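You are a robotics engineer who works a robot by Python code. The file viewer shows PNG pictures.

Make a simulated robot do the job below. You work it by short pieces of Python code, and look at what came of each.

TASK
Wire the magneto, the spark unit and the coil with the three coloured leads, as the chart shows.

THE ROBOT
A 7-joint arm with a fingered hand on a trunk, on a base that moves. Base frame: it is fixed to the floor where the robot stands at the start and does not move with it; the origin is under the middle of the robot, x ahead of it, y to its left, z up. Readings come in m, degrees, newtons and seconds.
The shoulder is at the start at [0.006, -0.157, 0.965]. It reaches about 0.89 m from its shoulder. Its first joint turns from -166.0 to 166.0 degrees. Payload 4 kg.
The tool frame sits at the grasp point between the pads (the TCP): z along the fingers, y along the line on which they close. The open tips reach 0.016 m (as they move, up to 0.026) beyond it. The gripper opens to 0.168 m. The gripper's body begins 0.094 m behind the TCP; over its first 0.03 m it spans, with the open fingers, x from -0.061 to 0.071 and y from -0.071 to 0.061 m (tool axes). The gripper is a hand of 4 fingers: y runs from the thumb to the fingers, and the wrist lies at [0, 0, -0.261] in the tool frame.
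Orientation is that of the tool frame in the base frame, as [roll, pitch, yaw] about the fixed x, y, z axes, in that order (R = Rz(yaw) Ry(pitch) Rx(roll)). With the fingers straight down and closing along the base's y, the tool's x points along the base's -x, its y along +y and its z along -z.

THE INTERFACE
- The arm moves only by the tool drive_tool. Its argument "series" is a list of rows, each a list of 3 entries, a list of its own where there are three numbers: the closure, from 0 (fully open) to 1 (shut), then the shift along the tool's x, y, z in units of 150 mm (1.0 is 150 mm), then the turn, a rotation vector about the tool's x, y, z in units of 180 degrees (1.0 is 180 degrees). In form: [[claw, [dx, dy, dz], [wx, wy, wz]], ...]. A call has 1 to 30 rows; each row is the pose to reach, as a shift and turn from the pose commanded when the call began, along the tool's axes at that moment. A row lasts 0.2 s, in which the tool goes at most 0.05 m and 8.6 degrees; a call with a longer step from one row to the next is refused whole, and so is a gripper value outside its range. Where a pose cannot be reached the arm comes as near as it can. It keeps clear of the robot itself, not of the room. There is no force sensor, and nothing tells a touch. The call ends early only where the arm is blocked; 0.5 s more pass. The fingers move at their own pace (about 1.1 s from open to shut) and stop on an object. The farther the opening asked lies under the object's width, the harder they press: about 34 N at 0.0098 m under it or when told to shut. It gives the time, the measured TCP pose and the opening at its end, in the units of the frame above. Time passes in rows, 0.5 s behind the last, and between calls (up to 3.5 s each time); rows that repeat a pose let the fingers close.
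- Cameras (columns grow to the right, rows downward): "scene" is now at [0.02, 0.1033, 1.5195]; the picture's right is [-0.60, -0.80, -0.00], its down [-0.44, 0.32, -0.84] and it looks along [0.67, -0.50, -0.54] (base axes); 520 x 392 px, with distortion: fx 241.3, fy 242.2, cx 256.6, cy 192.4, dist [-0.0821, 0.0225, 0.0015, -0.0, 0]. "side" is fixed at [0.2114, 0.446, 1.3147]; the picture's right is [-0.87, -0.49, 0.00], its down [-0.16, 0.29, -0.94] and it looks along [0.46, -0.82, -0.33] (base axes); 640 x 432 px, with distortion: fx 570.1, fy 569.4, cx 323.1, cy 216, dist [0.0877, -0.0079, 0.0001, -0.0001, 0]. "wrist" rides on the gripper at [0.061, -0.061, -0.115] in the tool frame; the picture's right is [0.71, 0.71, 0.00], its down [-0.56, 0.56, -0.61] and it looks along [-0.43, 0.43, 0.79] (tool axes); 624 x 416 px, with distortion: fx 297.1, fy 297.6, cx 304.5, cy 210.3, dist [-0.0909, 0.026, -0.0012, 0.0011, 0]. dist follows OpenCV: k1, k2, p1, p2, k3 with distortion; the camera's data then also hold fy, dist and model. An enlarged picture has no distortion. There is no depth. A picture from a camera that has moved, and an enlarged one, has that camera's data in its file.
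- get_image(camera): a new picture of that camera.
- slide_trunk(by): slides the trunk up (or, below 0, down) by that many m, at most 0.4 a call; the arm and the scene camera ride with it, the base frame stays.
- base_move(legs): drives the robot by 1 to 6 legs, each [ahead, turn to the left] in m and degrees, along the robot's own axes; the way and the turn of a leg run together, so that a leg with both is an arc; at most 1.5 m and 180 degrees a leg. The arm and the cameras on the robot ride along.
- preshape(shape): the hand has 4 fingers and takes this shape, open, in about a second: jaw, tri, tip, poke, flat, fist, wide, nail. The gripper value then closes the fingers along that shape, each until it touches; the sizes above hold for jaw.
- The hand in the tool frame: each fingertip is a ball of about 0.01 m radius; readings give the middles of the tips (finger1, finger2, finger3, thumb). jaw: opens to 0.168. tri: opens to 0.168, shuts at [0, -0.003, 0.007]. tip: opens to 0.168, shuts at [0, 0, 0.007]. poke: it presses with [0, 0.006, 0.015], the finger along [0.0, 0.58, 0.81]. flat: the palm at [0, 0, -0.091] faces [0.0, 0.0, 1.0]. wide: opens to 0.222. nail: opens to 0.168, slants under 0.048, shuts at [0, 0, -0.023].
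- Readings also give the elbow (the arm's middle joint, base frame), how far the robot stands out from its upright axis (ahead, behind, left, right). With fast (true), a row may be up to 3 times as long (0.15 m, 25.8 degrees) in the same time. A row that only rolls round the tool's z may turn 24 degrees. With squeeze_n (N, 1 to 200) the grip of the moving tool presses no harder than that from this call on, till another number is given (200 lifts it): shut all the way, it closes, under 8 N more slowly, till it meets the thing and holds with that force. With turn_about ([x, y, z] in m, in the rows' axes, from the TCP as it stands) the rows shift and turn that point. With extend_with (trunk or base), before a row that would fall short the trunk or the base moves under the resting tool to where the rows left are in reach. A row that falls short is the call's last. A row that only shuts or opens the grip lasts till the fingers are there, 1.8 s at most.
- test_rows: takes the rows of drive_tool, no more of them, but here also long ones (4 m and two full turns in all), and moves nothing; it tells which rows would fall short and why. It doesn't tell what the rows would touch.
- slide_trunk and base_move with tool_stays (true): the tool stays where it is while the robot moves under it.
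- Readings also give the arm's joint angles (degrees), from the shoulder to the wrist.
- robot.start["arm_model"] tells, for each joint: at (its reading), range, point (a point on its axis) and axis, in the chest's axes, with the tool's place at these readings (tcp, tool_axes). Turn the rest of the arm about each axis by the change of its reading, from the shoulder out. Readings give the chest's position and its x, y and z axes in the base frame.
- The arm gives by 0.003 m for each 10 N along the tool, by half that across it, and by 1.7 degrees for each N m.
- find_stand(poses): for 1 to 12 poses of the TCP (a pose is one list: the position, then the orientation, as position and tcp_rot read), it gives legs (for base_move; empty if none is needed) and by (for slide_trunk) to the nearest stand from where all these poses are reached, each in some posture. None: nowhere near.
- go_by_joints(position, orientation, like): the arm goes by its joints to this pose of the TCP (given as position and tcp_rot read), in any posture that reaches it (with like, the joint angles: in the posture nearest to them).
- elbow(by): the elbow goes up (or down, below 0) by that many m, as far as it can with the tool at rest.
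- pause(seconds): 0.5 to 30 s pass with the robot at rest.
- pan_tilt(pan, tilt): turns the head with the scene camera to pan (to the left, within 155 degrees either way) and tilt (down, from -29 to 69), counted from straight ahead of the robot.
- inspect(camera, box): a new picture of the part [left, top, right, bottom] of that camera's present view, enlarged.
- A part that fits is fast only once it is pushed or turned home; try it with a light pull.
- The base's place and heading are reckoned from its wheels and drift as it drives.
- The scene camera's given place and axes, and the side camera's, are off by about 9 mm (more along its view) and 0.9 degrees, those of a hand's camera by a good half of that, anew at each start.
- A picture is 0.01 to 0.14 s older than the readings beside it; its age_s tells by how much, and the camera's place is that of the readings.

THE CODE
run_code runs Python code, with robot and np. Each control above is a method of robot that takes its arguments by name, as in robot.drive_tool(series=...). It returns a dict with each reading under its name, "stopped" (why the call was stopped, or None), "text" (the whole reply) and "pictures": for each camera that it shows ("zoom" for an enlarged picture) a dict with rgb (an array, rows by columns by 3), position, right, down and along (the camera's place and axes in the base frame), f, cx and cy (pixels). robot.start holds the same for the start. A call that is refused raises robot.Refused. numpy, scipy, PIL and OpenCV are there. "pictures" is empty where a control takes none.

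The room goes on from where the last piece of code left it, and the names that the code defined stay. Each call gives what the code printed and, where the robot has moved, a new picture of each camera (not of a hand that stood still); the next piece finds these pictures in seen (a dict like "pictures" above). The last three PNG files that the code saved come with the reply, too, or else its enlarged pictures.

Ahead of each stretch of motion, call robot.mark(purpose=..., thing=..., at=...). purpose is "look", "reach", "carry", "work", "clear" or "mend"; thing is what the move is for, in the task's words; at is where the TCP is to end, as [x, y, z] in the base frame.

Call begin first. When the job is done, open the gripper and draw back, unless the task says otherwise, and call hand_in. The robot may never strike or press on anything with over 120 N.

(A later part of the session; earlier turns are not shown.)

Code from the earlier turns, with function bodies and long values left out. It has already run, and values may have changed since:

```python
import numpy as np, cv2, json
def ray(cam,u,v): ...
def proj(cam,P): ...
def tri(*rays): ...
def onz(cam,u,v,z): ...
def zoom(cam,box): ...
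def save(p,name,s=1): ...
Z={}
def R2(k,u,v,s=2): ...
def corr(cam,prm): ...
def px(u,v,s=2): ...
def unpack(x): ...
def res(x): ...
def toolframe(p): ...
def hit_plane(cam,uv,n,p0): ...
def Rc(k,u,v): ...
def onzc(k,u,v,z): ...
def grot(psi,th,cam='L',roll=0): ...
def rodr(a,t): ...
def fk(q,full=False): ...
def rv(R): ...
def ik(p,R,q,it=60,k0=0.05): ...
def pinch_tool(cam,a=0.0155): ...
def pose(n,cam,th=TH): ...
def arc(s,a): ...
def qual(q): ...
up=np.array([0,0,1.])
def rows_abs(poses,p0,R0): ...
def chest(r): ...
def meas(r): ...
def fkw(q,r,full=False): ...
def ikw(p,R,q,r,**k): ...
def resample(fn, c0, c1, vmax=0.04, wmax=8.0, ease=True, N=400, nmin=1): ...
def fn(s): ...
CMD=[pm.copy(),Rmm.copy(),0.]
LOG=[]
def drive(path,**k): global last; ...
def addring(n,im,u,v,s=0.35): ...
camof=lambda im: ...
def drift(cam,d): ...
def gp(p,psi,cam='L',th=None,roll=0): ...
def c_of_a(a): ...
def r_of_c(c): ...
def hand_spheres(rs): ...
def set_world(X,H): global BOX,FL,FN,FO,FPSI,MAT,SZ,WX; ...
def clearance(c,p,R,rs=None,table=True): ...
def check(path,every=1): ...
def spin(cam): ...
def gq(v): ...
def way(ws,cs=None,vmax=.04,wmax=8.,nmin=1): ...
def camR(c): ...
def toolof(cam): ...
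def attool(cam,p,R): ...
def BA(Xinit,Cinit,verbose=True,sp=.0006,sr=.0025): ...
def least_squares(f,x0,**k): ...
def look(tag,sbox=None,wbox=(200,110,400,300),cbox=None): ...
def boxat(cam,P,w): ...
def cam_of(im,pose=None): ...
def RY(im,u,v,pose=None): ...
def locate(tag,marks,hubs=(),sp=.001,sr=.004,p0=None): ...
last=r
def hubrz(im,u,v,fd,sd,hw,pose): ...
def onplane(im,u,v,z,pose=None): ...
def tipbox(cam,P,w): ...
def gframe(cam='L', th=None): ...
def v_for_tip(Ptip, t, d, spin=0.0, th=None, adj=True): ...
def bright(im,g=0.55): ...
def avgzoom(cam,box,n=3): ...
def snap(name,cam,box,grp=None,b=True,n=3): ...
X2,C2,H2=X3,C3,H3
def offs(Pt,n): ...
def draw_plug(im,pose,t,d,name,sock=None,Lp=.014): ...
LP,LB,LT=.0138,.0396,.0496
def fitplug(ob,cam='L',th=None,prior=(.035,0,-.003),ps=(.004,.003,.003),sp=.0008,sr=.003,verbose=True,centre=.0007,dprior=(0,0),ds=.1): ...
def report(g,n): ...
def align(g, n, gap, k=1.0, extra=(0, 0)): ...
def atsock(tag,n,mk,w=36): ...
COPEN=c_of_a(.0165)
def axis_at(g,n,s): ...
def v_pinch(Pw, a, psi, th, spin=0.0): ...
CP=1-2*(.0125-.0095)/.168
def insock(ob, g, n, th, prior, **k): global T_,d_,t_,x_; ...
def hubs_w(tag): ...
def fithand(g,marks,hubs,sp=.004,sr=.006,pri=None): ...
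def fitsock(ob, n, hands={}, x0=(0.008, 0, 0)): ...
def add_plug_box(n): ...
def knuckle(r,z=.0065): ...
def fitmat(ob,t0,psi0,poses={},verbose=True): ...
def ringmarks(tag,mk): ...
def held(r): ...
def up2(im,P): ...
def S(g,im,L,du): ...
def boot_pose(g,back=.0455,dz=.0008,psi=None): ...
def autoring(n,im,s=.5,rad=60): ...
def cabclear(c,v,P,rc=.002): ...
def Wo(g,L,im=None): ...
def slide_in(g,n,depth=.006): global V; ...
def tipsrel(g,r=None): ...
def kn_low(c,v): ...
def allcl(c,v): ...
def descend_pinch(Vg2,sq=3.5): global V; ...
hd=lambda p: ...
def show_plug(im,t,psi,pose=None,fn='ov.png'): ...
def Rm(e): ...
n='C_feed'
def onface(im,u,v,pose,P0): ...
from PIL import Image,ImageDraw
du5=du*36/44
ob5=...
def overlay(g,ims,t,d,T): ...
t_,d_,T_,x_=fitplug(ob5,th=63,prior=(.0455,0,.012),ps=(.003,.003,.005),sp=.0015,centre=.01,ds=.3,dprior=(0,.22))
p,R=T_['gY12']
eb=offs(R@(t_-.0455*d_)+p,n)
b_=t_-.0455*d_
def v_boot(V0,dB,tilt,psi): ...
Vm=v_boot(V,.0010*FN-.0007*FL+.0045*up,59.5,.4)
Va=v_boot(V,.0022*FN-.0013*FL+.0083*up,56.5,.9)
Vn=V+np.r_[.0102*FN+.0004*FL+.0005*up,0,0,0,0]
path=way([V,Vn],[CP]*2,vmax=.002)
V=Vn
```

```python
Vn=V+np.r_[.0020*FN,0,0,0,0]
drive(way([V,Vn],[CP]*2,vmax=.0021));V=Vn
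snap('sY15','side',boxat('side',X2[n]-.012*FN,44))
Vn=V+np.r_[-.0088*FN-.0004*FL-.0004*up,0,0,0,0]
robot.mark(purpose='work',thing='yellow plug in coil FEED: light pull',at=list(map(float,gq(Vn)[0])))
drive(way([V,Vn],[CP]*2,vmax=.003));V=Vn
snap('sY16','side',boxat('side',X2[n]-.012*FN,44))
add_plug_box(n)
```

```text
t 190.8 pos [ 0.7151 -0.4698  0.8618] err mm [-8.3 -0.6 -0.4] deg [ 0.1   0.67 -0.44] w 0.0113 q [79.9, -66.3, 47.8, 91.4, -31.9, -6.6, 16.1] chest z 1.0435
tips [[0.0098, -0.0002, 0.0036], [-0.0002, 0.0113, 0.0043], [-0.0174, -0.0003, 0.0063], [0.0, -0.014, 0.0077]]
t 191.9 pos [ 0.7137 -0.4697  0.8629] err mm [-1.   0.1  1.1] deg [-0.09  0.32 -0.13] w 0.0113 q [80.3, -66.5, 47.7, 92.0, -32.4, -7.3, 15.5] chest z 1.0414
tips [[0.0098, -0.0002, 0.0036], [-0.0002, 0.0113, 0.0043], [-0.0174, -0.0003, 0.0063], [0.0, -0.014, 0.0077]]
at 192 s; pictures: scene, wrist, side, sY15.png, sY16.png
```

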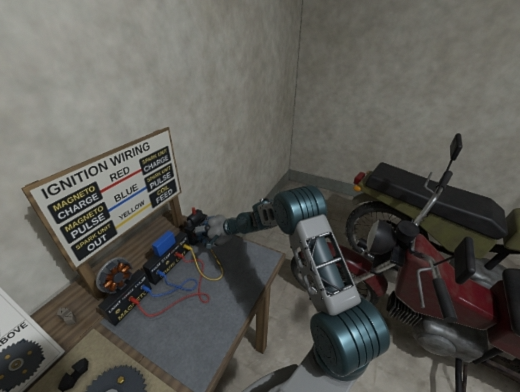

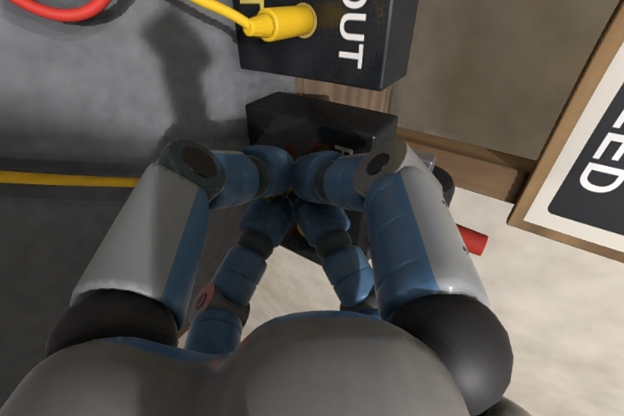

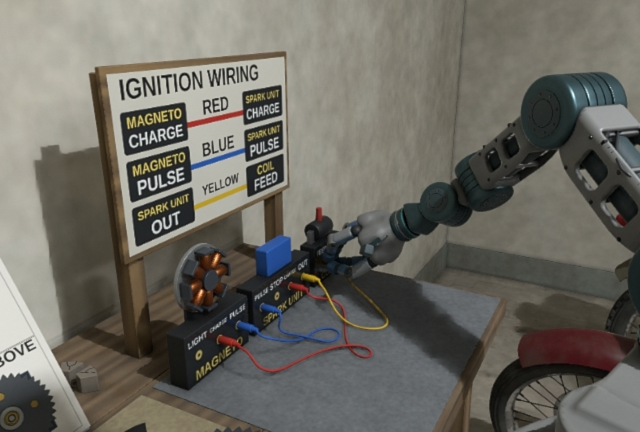

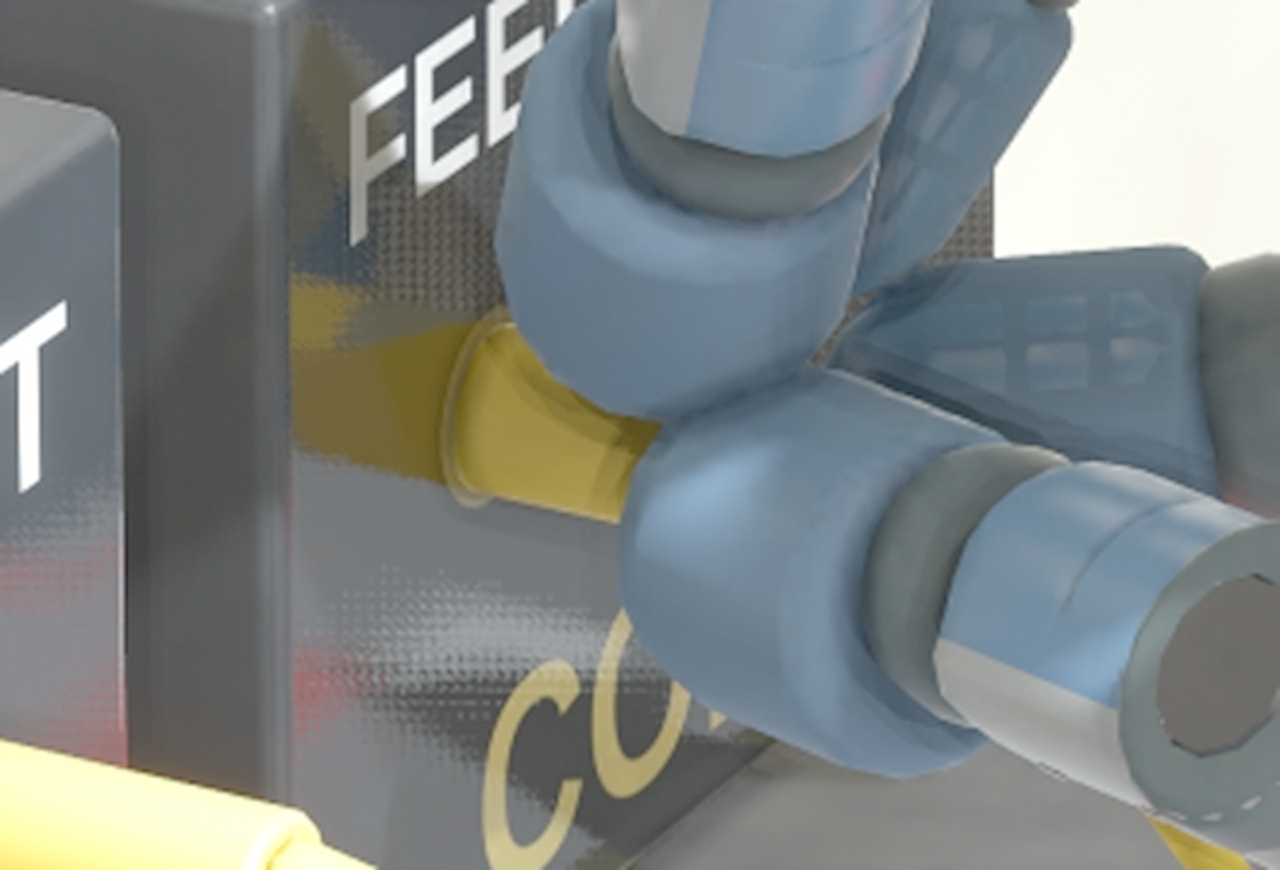

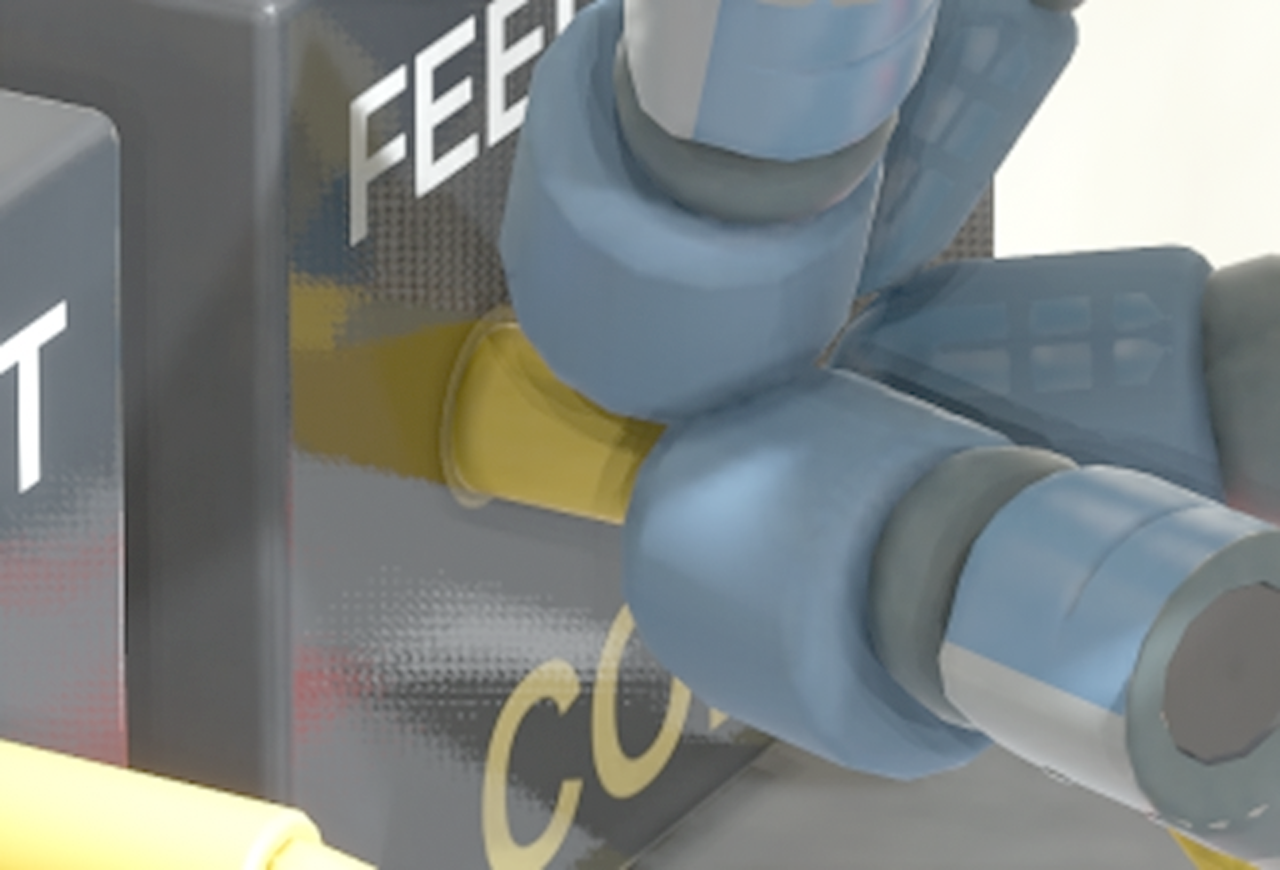

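```python
print(list(X2.keys()));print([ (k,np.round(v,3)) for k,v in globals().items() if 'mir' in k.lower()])
print([(r['clock'],np.round(r['elbow'],2).tolist()) for r in LOG if 'elbow' in r][::6]);print(last['text'])
Vp=V+np.r_[-.0016*FN,0,0,0,0]
w1=Vp+np.r_[-.014*FN+.008*up,0,-1,0,0]
Ve=np.r_[.610,-.455,.950,-3,48,0,0]
ws=[Vp,w1,np.r_[.668,-.467,.888,0,53,0,0],Ve]
pathE=[(COPEN,)+gq(Vp)]*2+way(ws,[COPEN,COPEN,.7,0.],vmax=.025,wmax=6)
check(pathE)
```

```text
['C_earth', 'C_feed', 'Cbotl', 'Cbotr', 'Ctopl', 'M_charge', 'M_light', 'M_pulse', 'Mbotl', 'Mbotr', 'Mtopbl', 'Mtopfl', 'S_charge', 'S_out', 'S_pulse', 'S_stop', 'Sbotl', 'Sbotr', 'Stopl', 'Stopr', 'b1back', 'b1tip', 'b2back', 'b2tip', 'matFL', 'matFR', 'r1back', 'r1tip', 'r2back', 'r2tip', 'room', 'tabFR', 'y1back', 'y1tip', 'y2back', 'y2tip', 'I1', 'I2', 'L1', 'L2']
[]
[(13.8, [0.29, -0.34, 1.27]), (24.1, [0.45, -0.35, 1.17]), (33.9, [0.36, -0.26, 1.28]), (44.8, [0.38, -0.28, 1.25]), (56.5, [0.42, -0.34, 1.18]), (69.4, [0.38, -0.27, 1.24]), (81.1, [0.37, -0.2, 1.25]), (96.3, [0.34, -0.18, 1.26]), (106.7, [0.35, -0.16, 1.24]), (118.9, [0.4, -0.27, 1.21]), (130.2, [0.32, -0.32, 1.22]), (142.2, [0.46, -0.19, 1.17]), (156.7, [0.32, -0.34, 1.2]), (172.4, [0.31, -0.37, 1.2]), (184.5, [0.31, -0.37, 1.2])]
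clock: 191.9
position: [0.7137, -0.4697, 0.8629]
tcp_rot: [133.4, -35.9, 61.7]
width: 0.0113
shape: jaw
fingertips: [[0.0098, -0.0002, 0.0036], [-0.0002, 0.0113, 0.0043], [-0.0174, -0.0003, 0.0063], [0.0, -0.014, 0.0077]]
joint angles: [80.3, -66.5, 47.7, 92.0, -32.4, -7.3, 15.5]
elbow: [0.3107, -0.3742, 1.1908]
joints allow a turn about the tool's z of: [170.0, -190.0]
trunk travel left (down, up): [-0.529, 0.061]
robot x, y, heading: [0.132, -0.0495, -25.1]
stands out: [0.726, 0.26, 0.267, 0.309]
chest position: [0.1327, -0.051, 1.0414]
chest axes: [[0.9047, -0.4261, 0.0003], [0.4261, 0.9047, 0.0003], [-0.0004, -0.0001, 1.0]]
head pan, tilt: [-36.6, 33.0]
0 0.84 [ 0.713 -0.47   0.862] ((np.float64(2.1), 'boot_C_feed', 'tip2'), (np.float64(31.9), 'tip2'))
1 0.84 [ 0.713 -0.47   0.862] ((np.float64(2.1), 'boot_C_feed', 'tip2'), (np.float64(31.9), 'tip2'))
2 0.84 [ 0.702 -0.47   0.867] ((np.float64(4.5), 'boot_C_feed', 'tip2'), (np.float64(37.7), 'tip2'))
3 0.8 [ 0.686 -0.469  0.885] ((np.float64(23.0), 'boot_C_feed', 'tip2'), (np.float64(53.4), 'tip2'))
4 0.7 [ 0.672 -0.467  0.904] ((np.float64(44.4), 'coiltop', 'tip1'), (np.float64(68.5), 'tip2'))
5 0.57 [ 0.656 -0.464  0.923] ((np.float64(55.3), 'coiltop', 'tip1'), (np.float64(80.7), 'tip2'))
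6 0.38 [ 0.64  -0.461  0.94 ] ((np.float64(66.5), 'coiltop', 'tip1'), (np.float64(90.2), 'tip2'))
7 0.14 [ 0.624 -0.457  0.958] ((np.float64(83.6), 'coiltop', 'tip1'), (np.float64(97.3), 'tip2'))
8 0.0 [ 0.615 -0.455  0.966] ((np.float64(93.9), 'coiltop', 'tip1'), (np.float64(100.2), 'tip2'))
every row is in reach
at 192 s; pictures: scene, wrist, side
```

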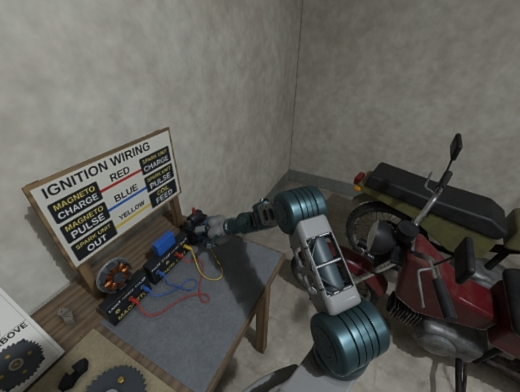

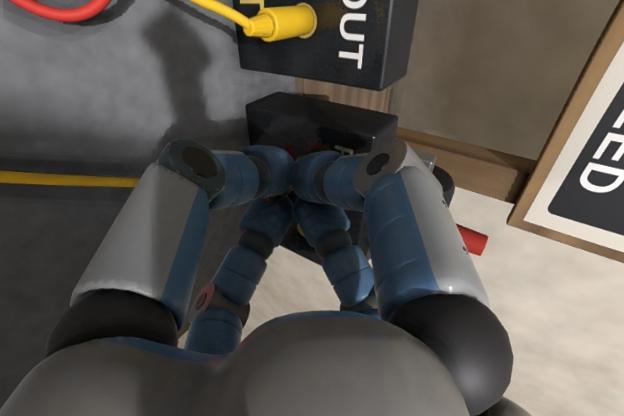

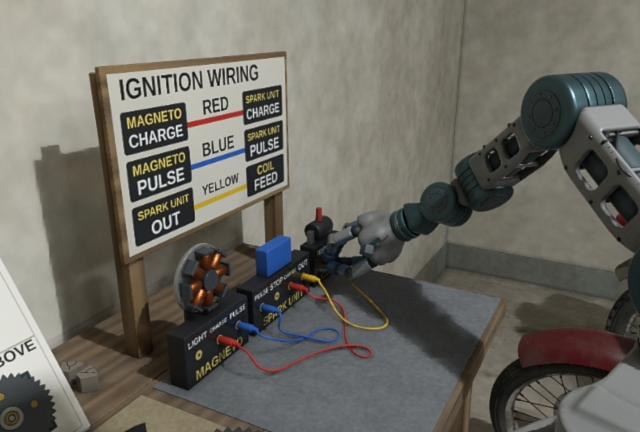

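```python
drive([(CP,)+gq(Vp)]);V=Vp
snap('sY17','side',boxat('side',X2[n]-.012*FN,44))
Ve=np.r_[.615,-.450,.955,-6,38,0,0]
ws=[Vp,w1,np.r_[.668,-.467,.888,0,51,0,0],Ve]
pathE=[(COPEN,)+gq(Vp)]*2+way(ws,[COPEN,COPEN,.7,0.],vmax=.022,wmax=5)
print([clearance(*x)[0] for x in pathE]);assert 'every row is in reach' in robot.test_rows(series=rows_abs(pathE,CMD[0],CMD[1]))['text']
```

```text
t 192.2 pos [ 0.7135 -0.4697  0.8628] err mm [0.4 0.1 1. ] deg [-0.22  0.29 -0.09] w 0.0112 q [80.4, -66.5, 47.7, 92.0, -32.5, -7.4, 15.4] chest z 1.0414
tips [[0.0098, -0.0002, 0.0036], [-0.0002, 0.0113, 0.0043], [-0.0157, -0.0004, 0.0067], [0.0, -0.014, 0.0077]]
[(np.float64(2.1), 'boot_C_feed', 'tip2'), (np.float64(2.1), 'boot_C_feed', 'tip2'), (np.float64(3.7), 'boot_C_feed', 'tip2'), (np.float64(18.3), 'boot_C_feed', 'tip2'), (np.float64(37.8), 'boot_C_feed', 'tip2'), (np.float64(48.1), 'coiltop', 'tip1'), (np.float64(55.0), 'coiltop', 'tip1'), (np.float64(63.0), 'coiltop', 'tip1'), (np.float64(74.9), 'coiltop', 'tip1'), (np.float64(81.8), 'coiltop', 'tip1')]
at 192 s; pictures: scene, wrist, side, sY17.png
```

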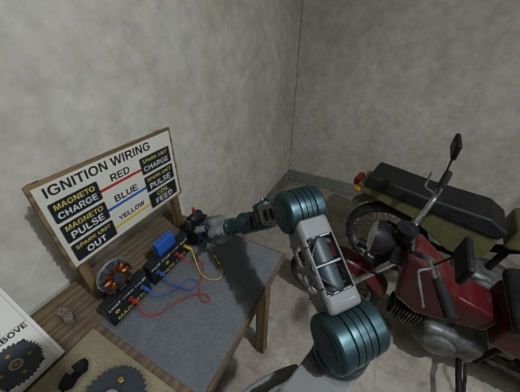

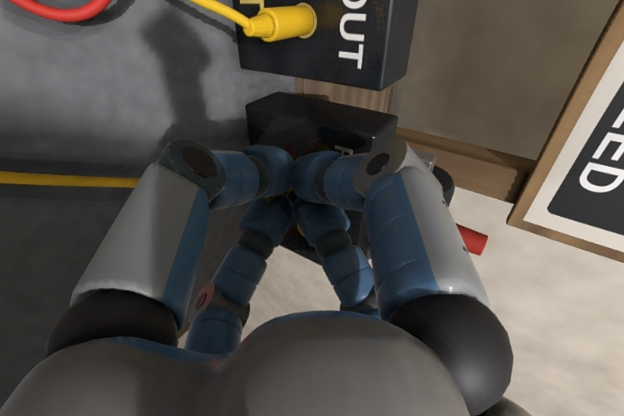

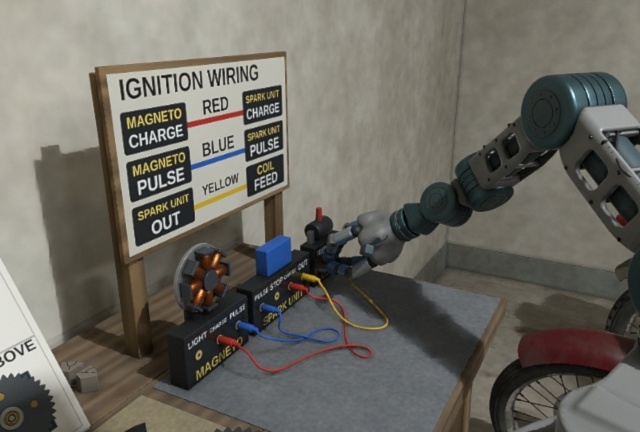

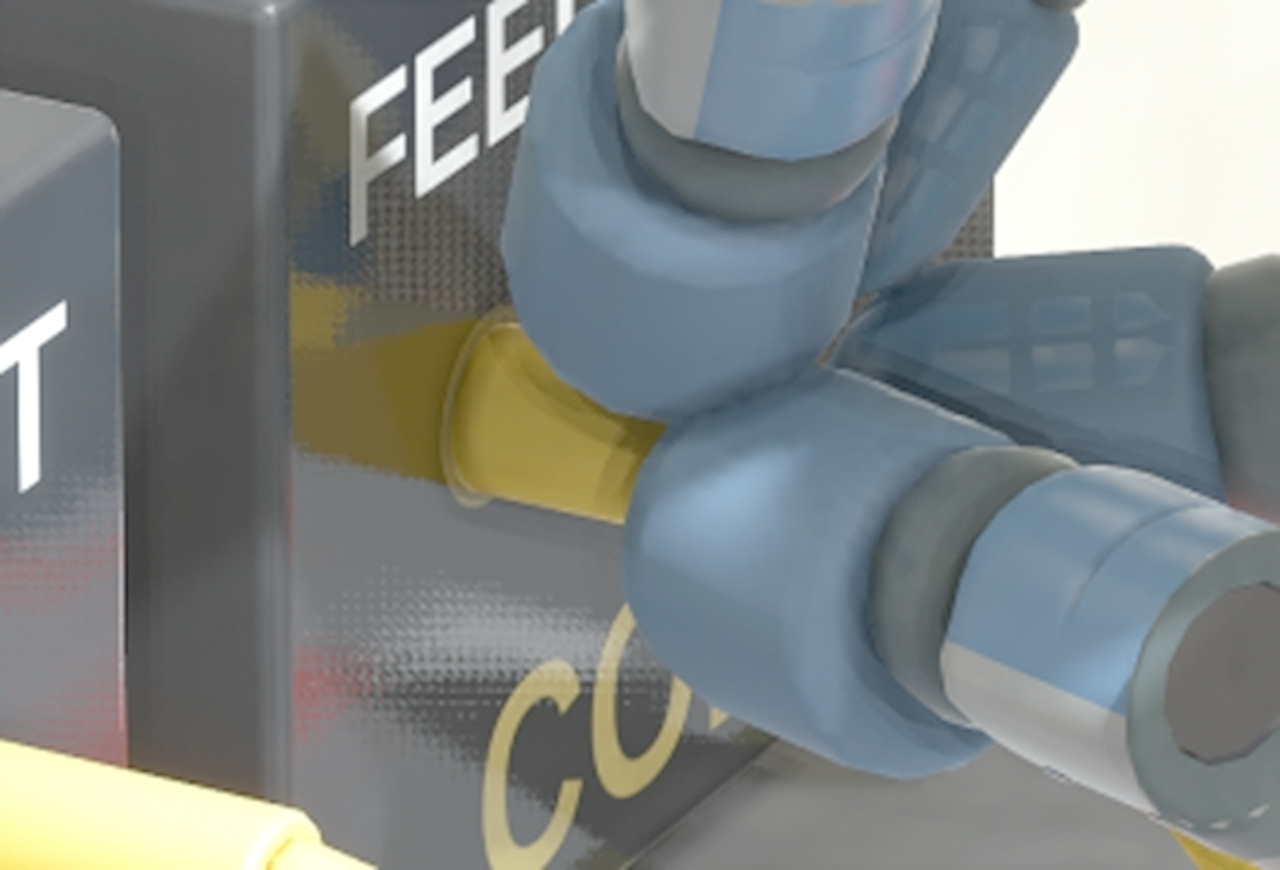

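```python
robot.mark(purpose='clear',thing='yellow plug in coil FEED',at=list(map(float,gq(Ve)[0])))
r=drive(pathE+[pathE[-1]],squeeze_n=15);V=Ve;print(r['elbow'])
snap('sF1','side',[160,225,400,387],b=False)
snap('sF2','side',boxat('side',(X2['S_charge']+X2['C_feed'])/2-.012*FN,76))
snap('sF3','side',boxat('side',(X2['M_charge']+X2['S_pulse'])/2-.012*FN,96))
```

```text
t 195.5 pos [ 0.6225 -0.4508  0.9702] err mm [-0.4  0.   0.1] deg [ 0.16 -0.26 -0.1 ] w 0.1658 q [80.6, -70.4, 17.4, 102.0, -19.7, 24.9, 29.8] chest z 1.0414
tips [[0.0945, -0.0003, 0.0053], [-0.0001, 0.0933, 0.0062], [-0.0932, 0.0001, 0.0056], [-0.0001, -0.0928, 0.0076]]
[0.234, -0.3003, 1.283]
at 196 s; pictures: scene, wrist, side, sF1.png, sF2.png, sF3.png
```

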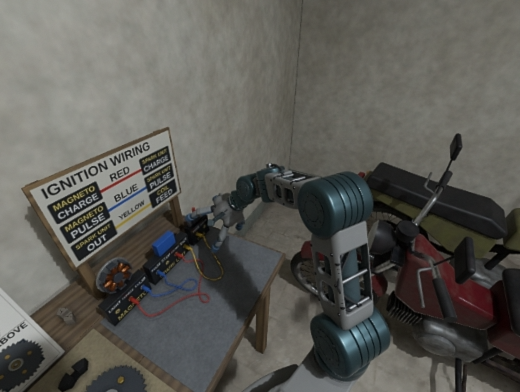

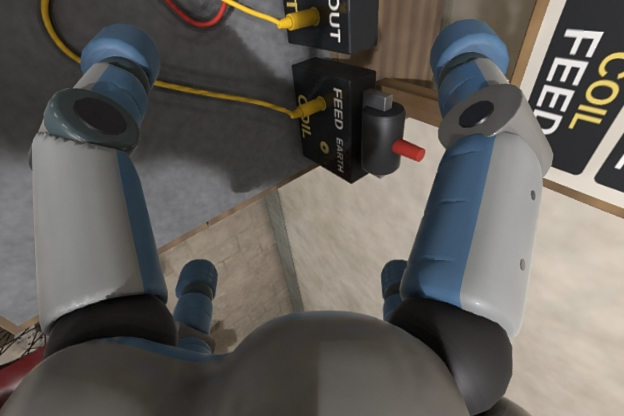

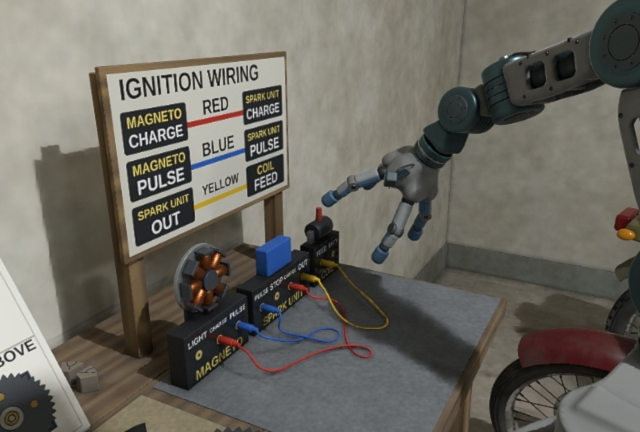

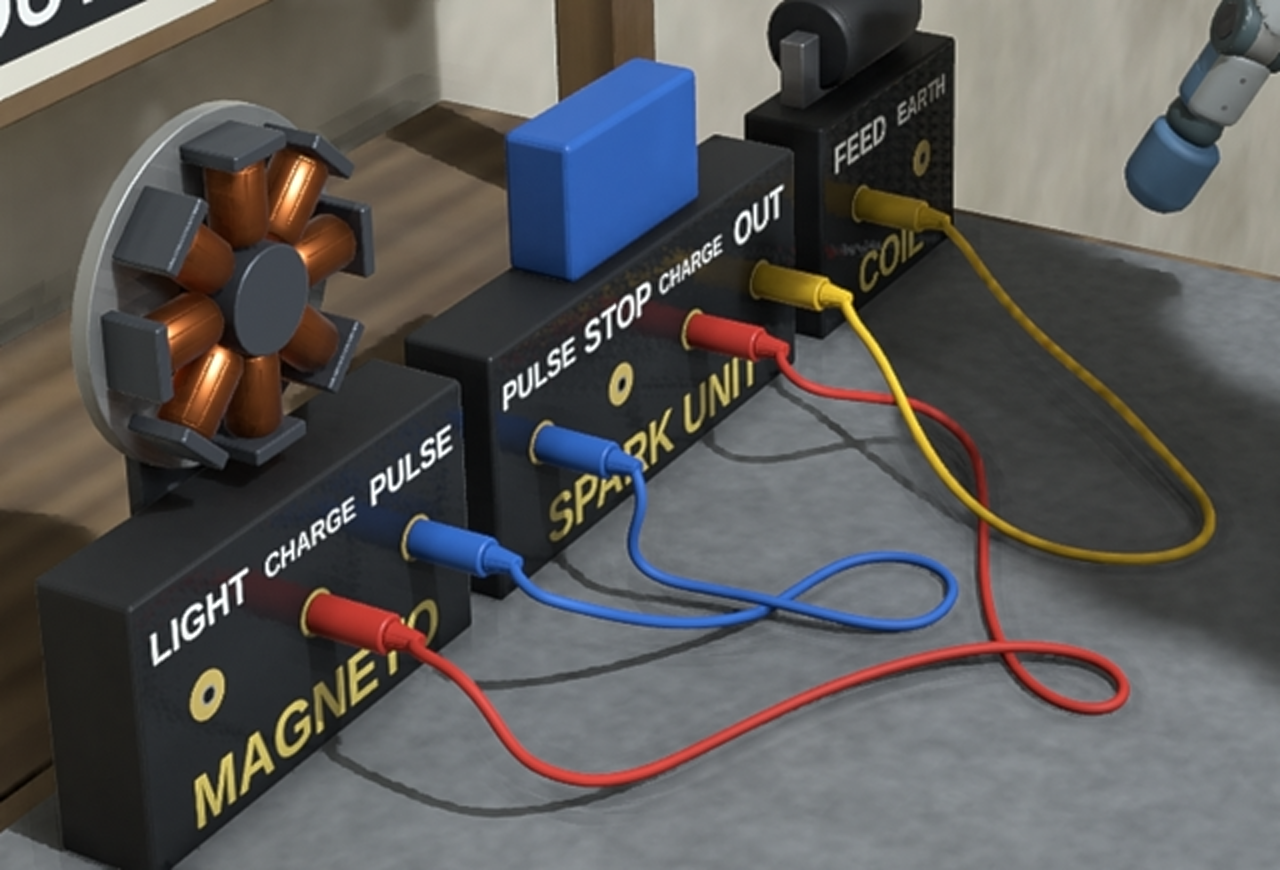

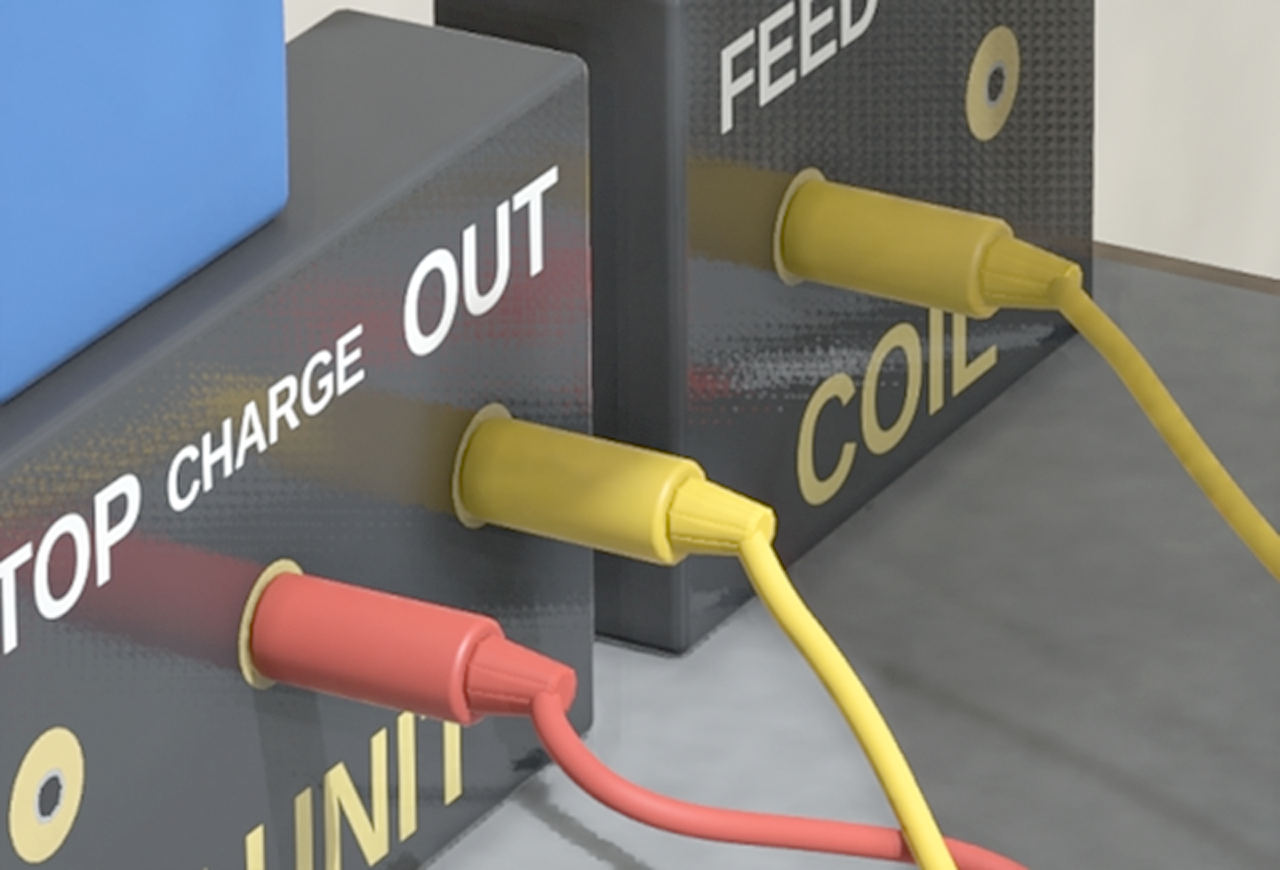

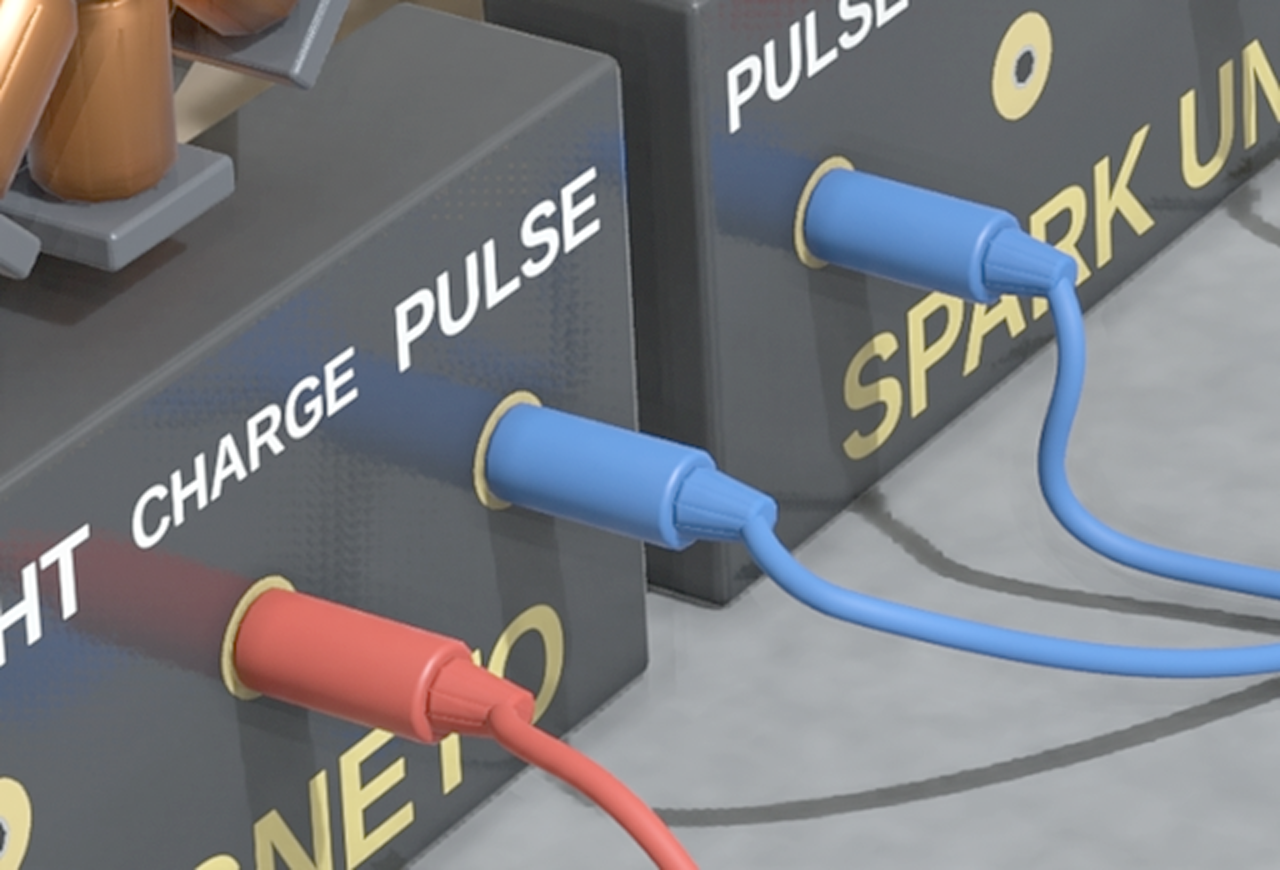

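```python
a=robot.start['pictures']['side']['rgb'];b=robot.get_image(camera='side')['pictures']['side']['rgb']
a=np.array(a);b=np.array(b)
d=np.clip(np.abs(a.astype(int)-b.astype(int))*4,0,255).astype(np.uint8)
Image.fromarray(np.vstack([np.hstack([a,b]),np.hstack([d,d*0])]).astype(np.uint8)).save('cmp.png')
```

```text
at 196 s; pictures: cmp.png
```

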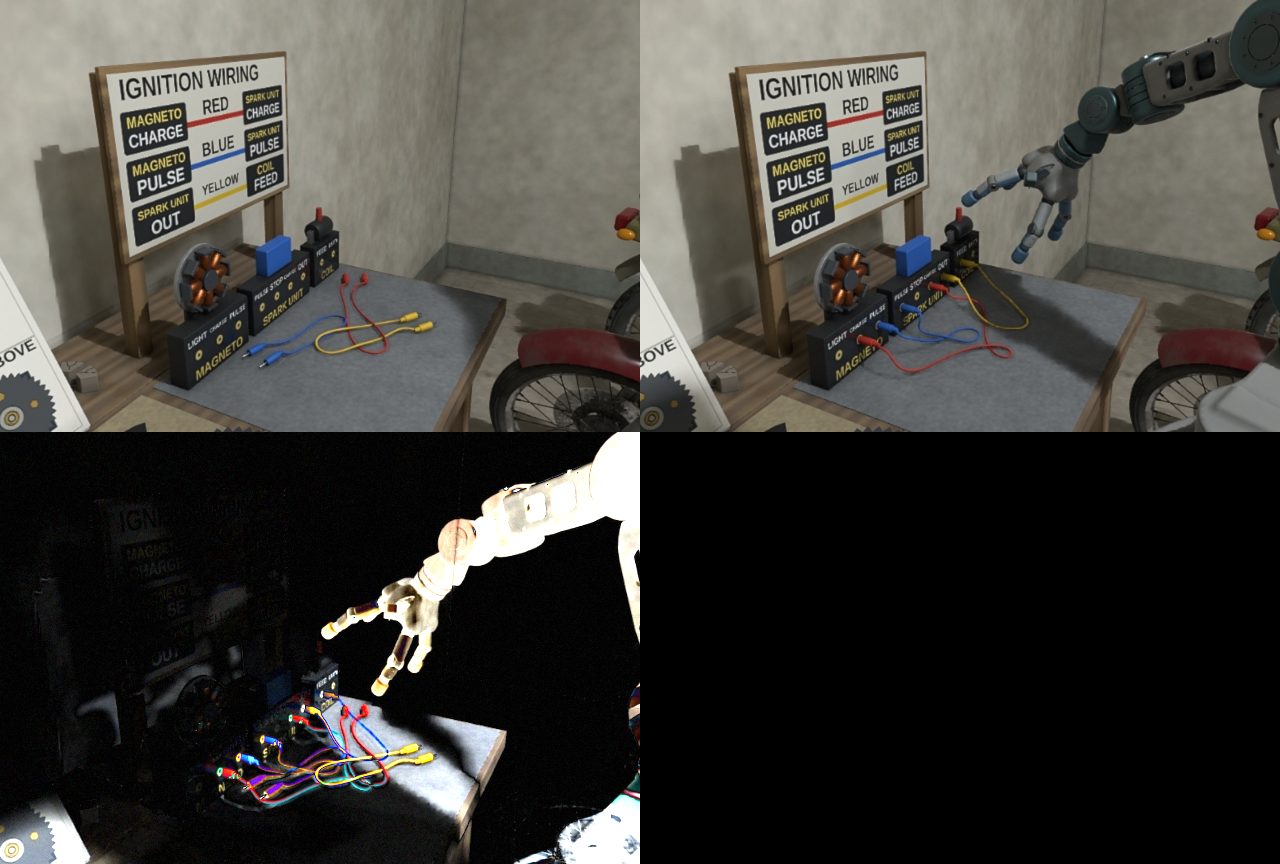

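Request:
hand_in()

```text
Handed in.
```

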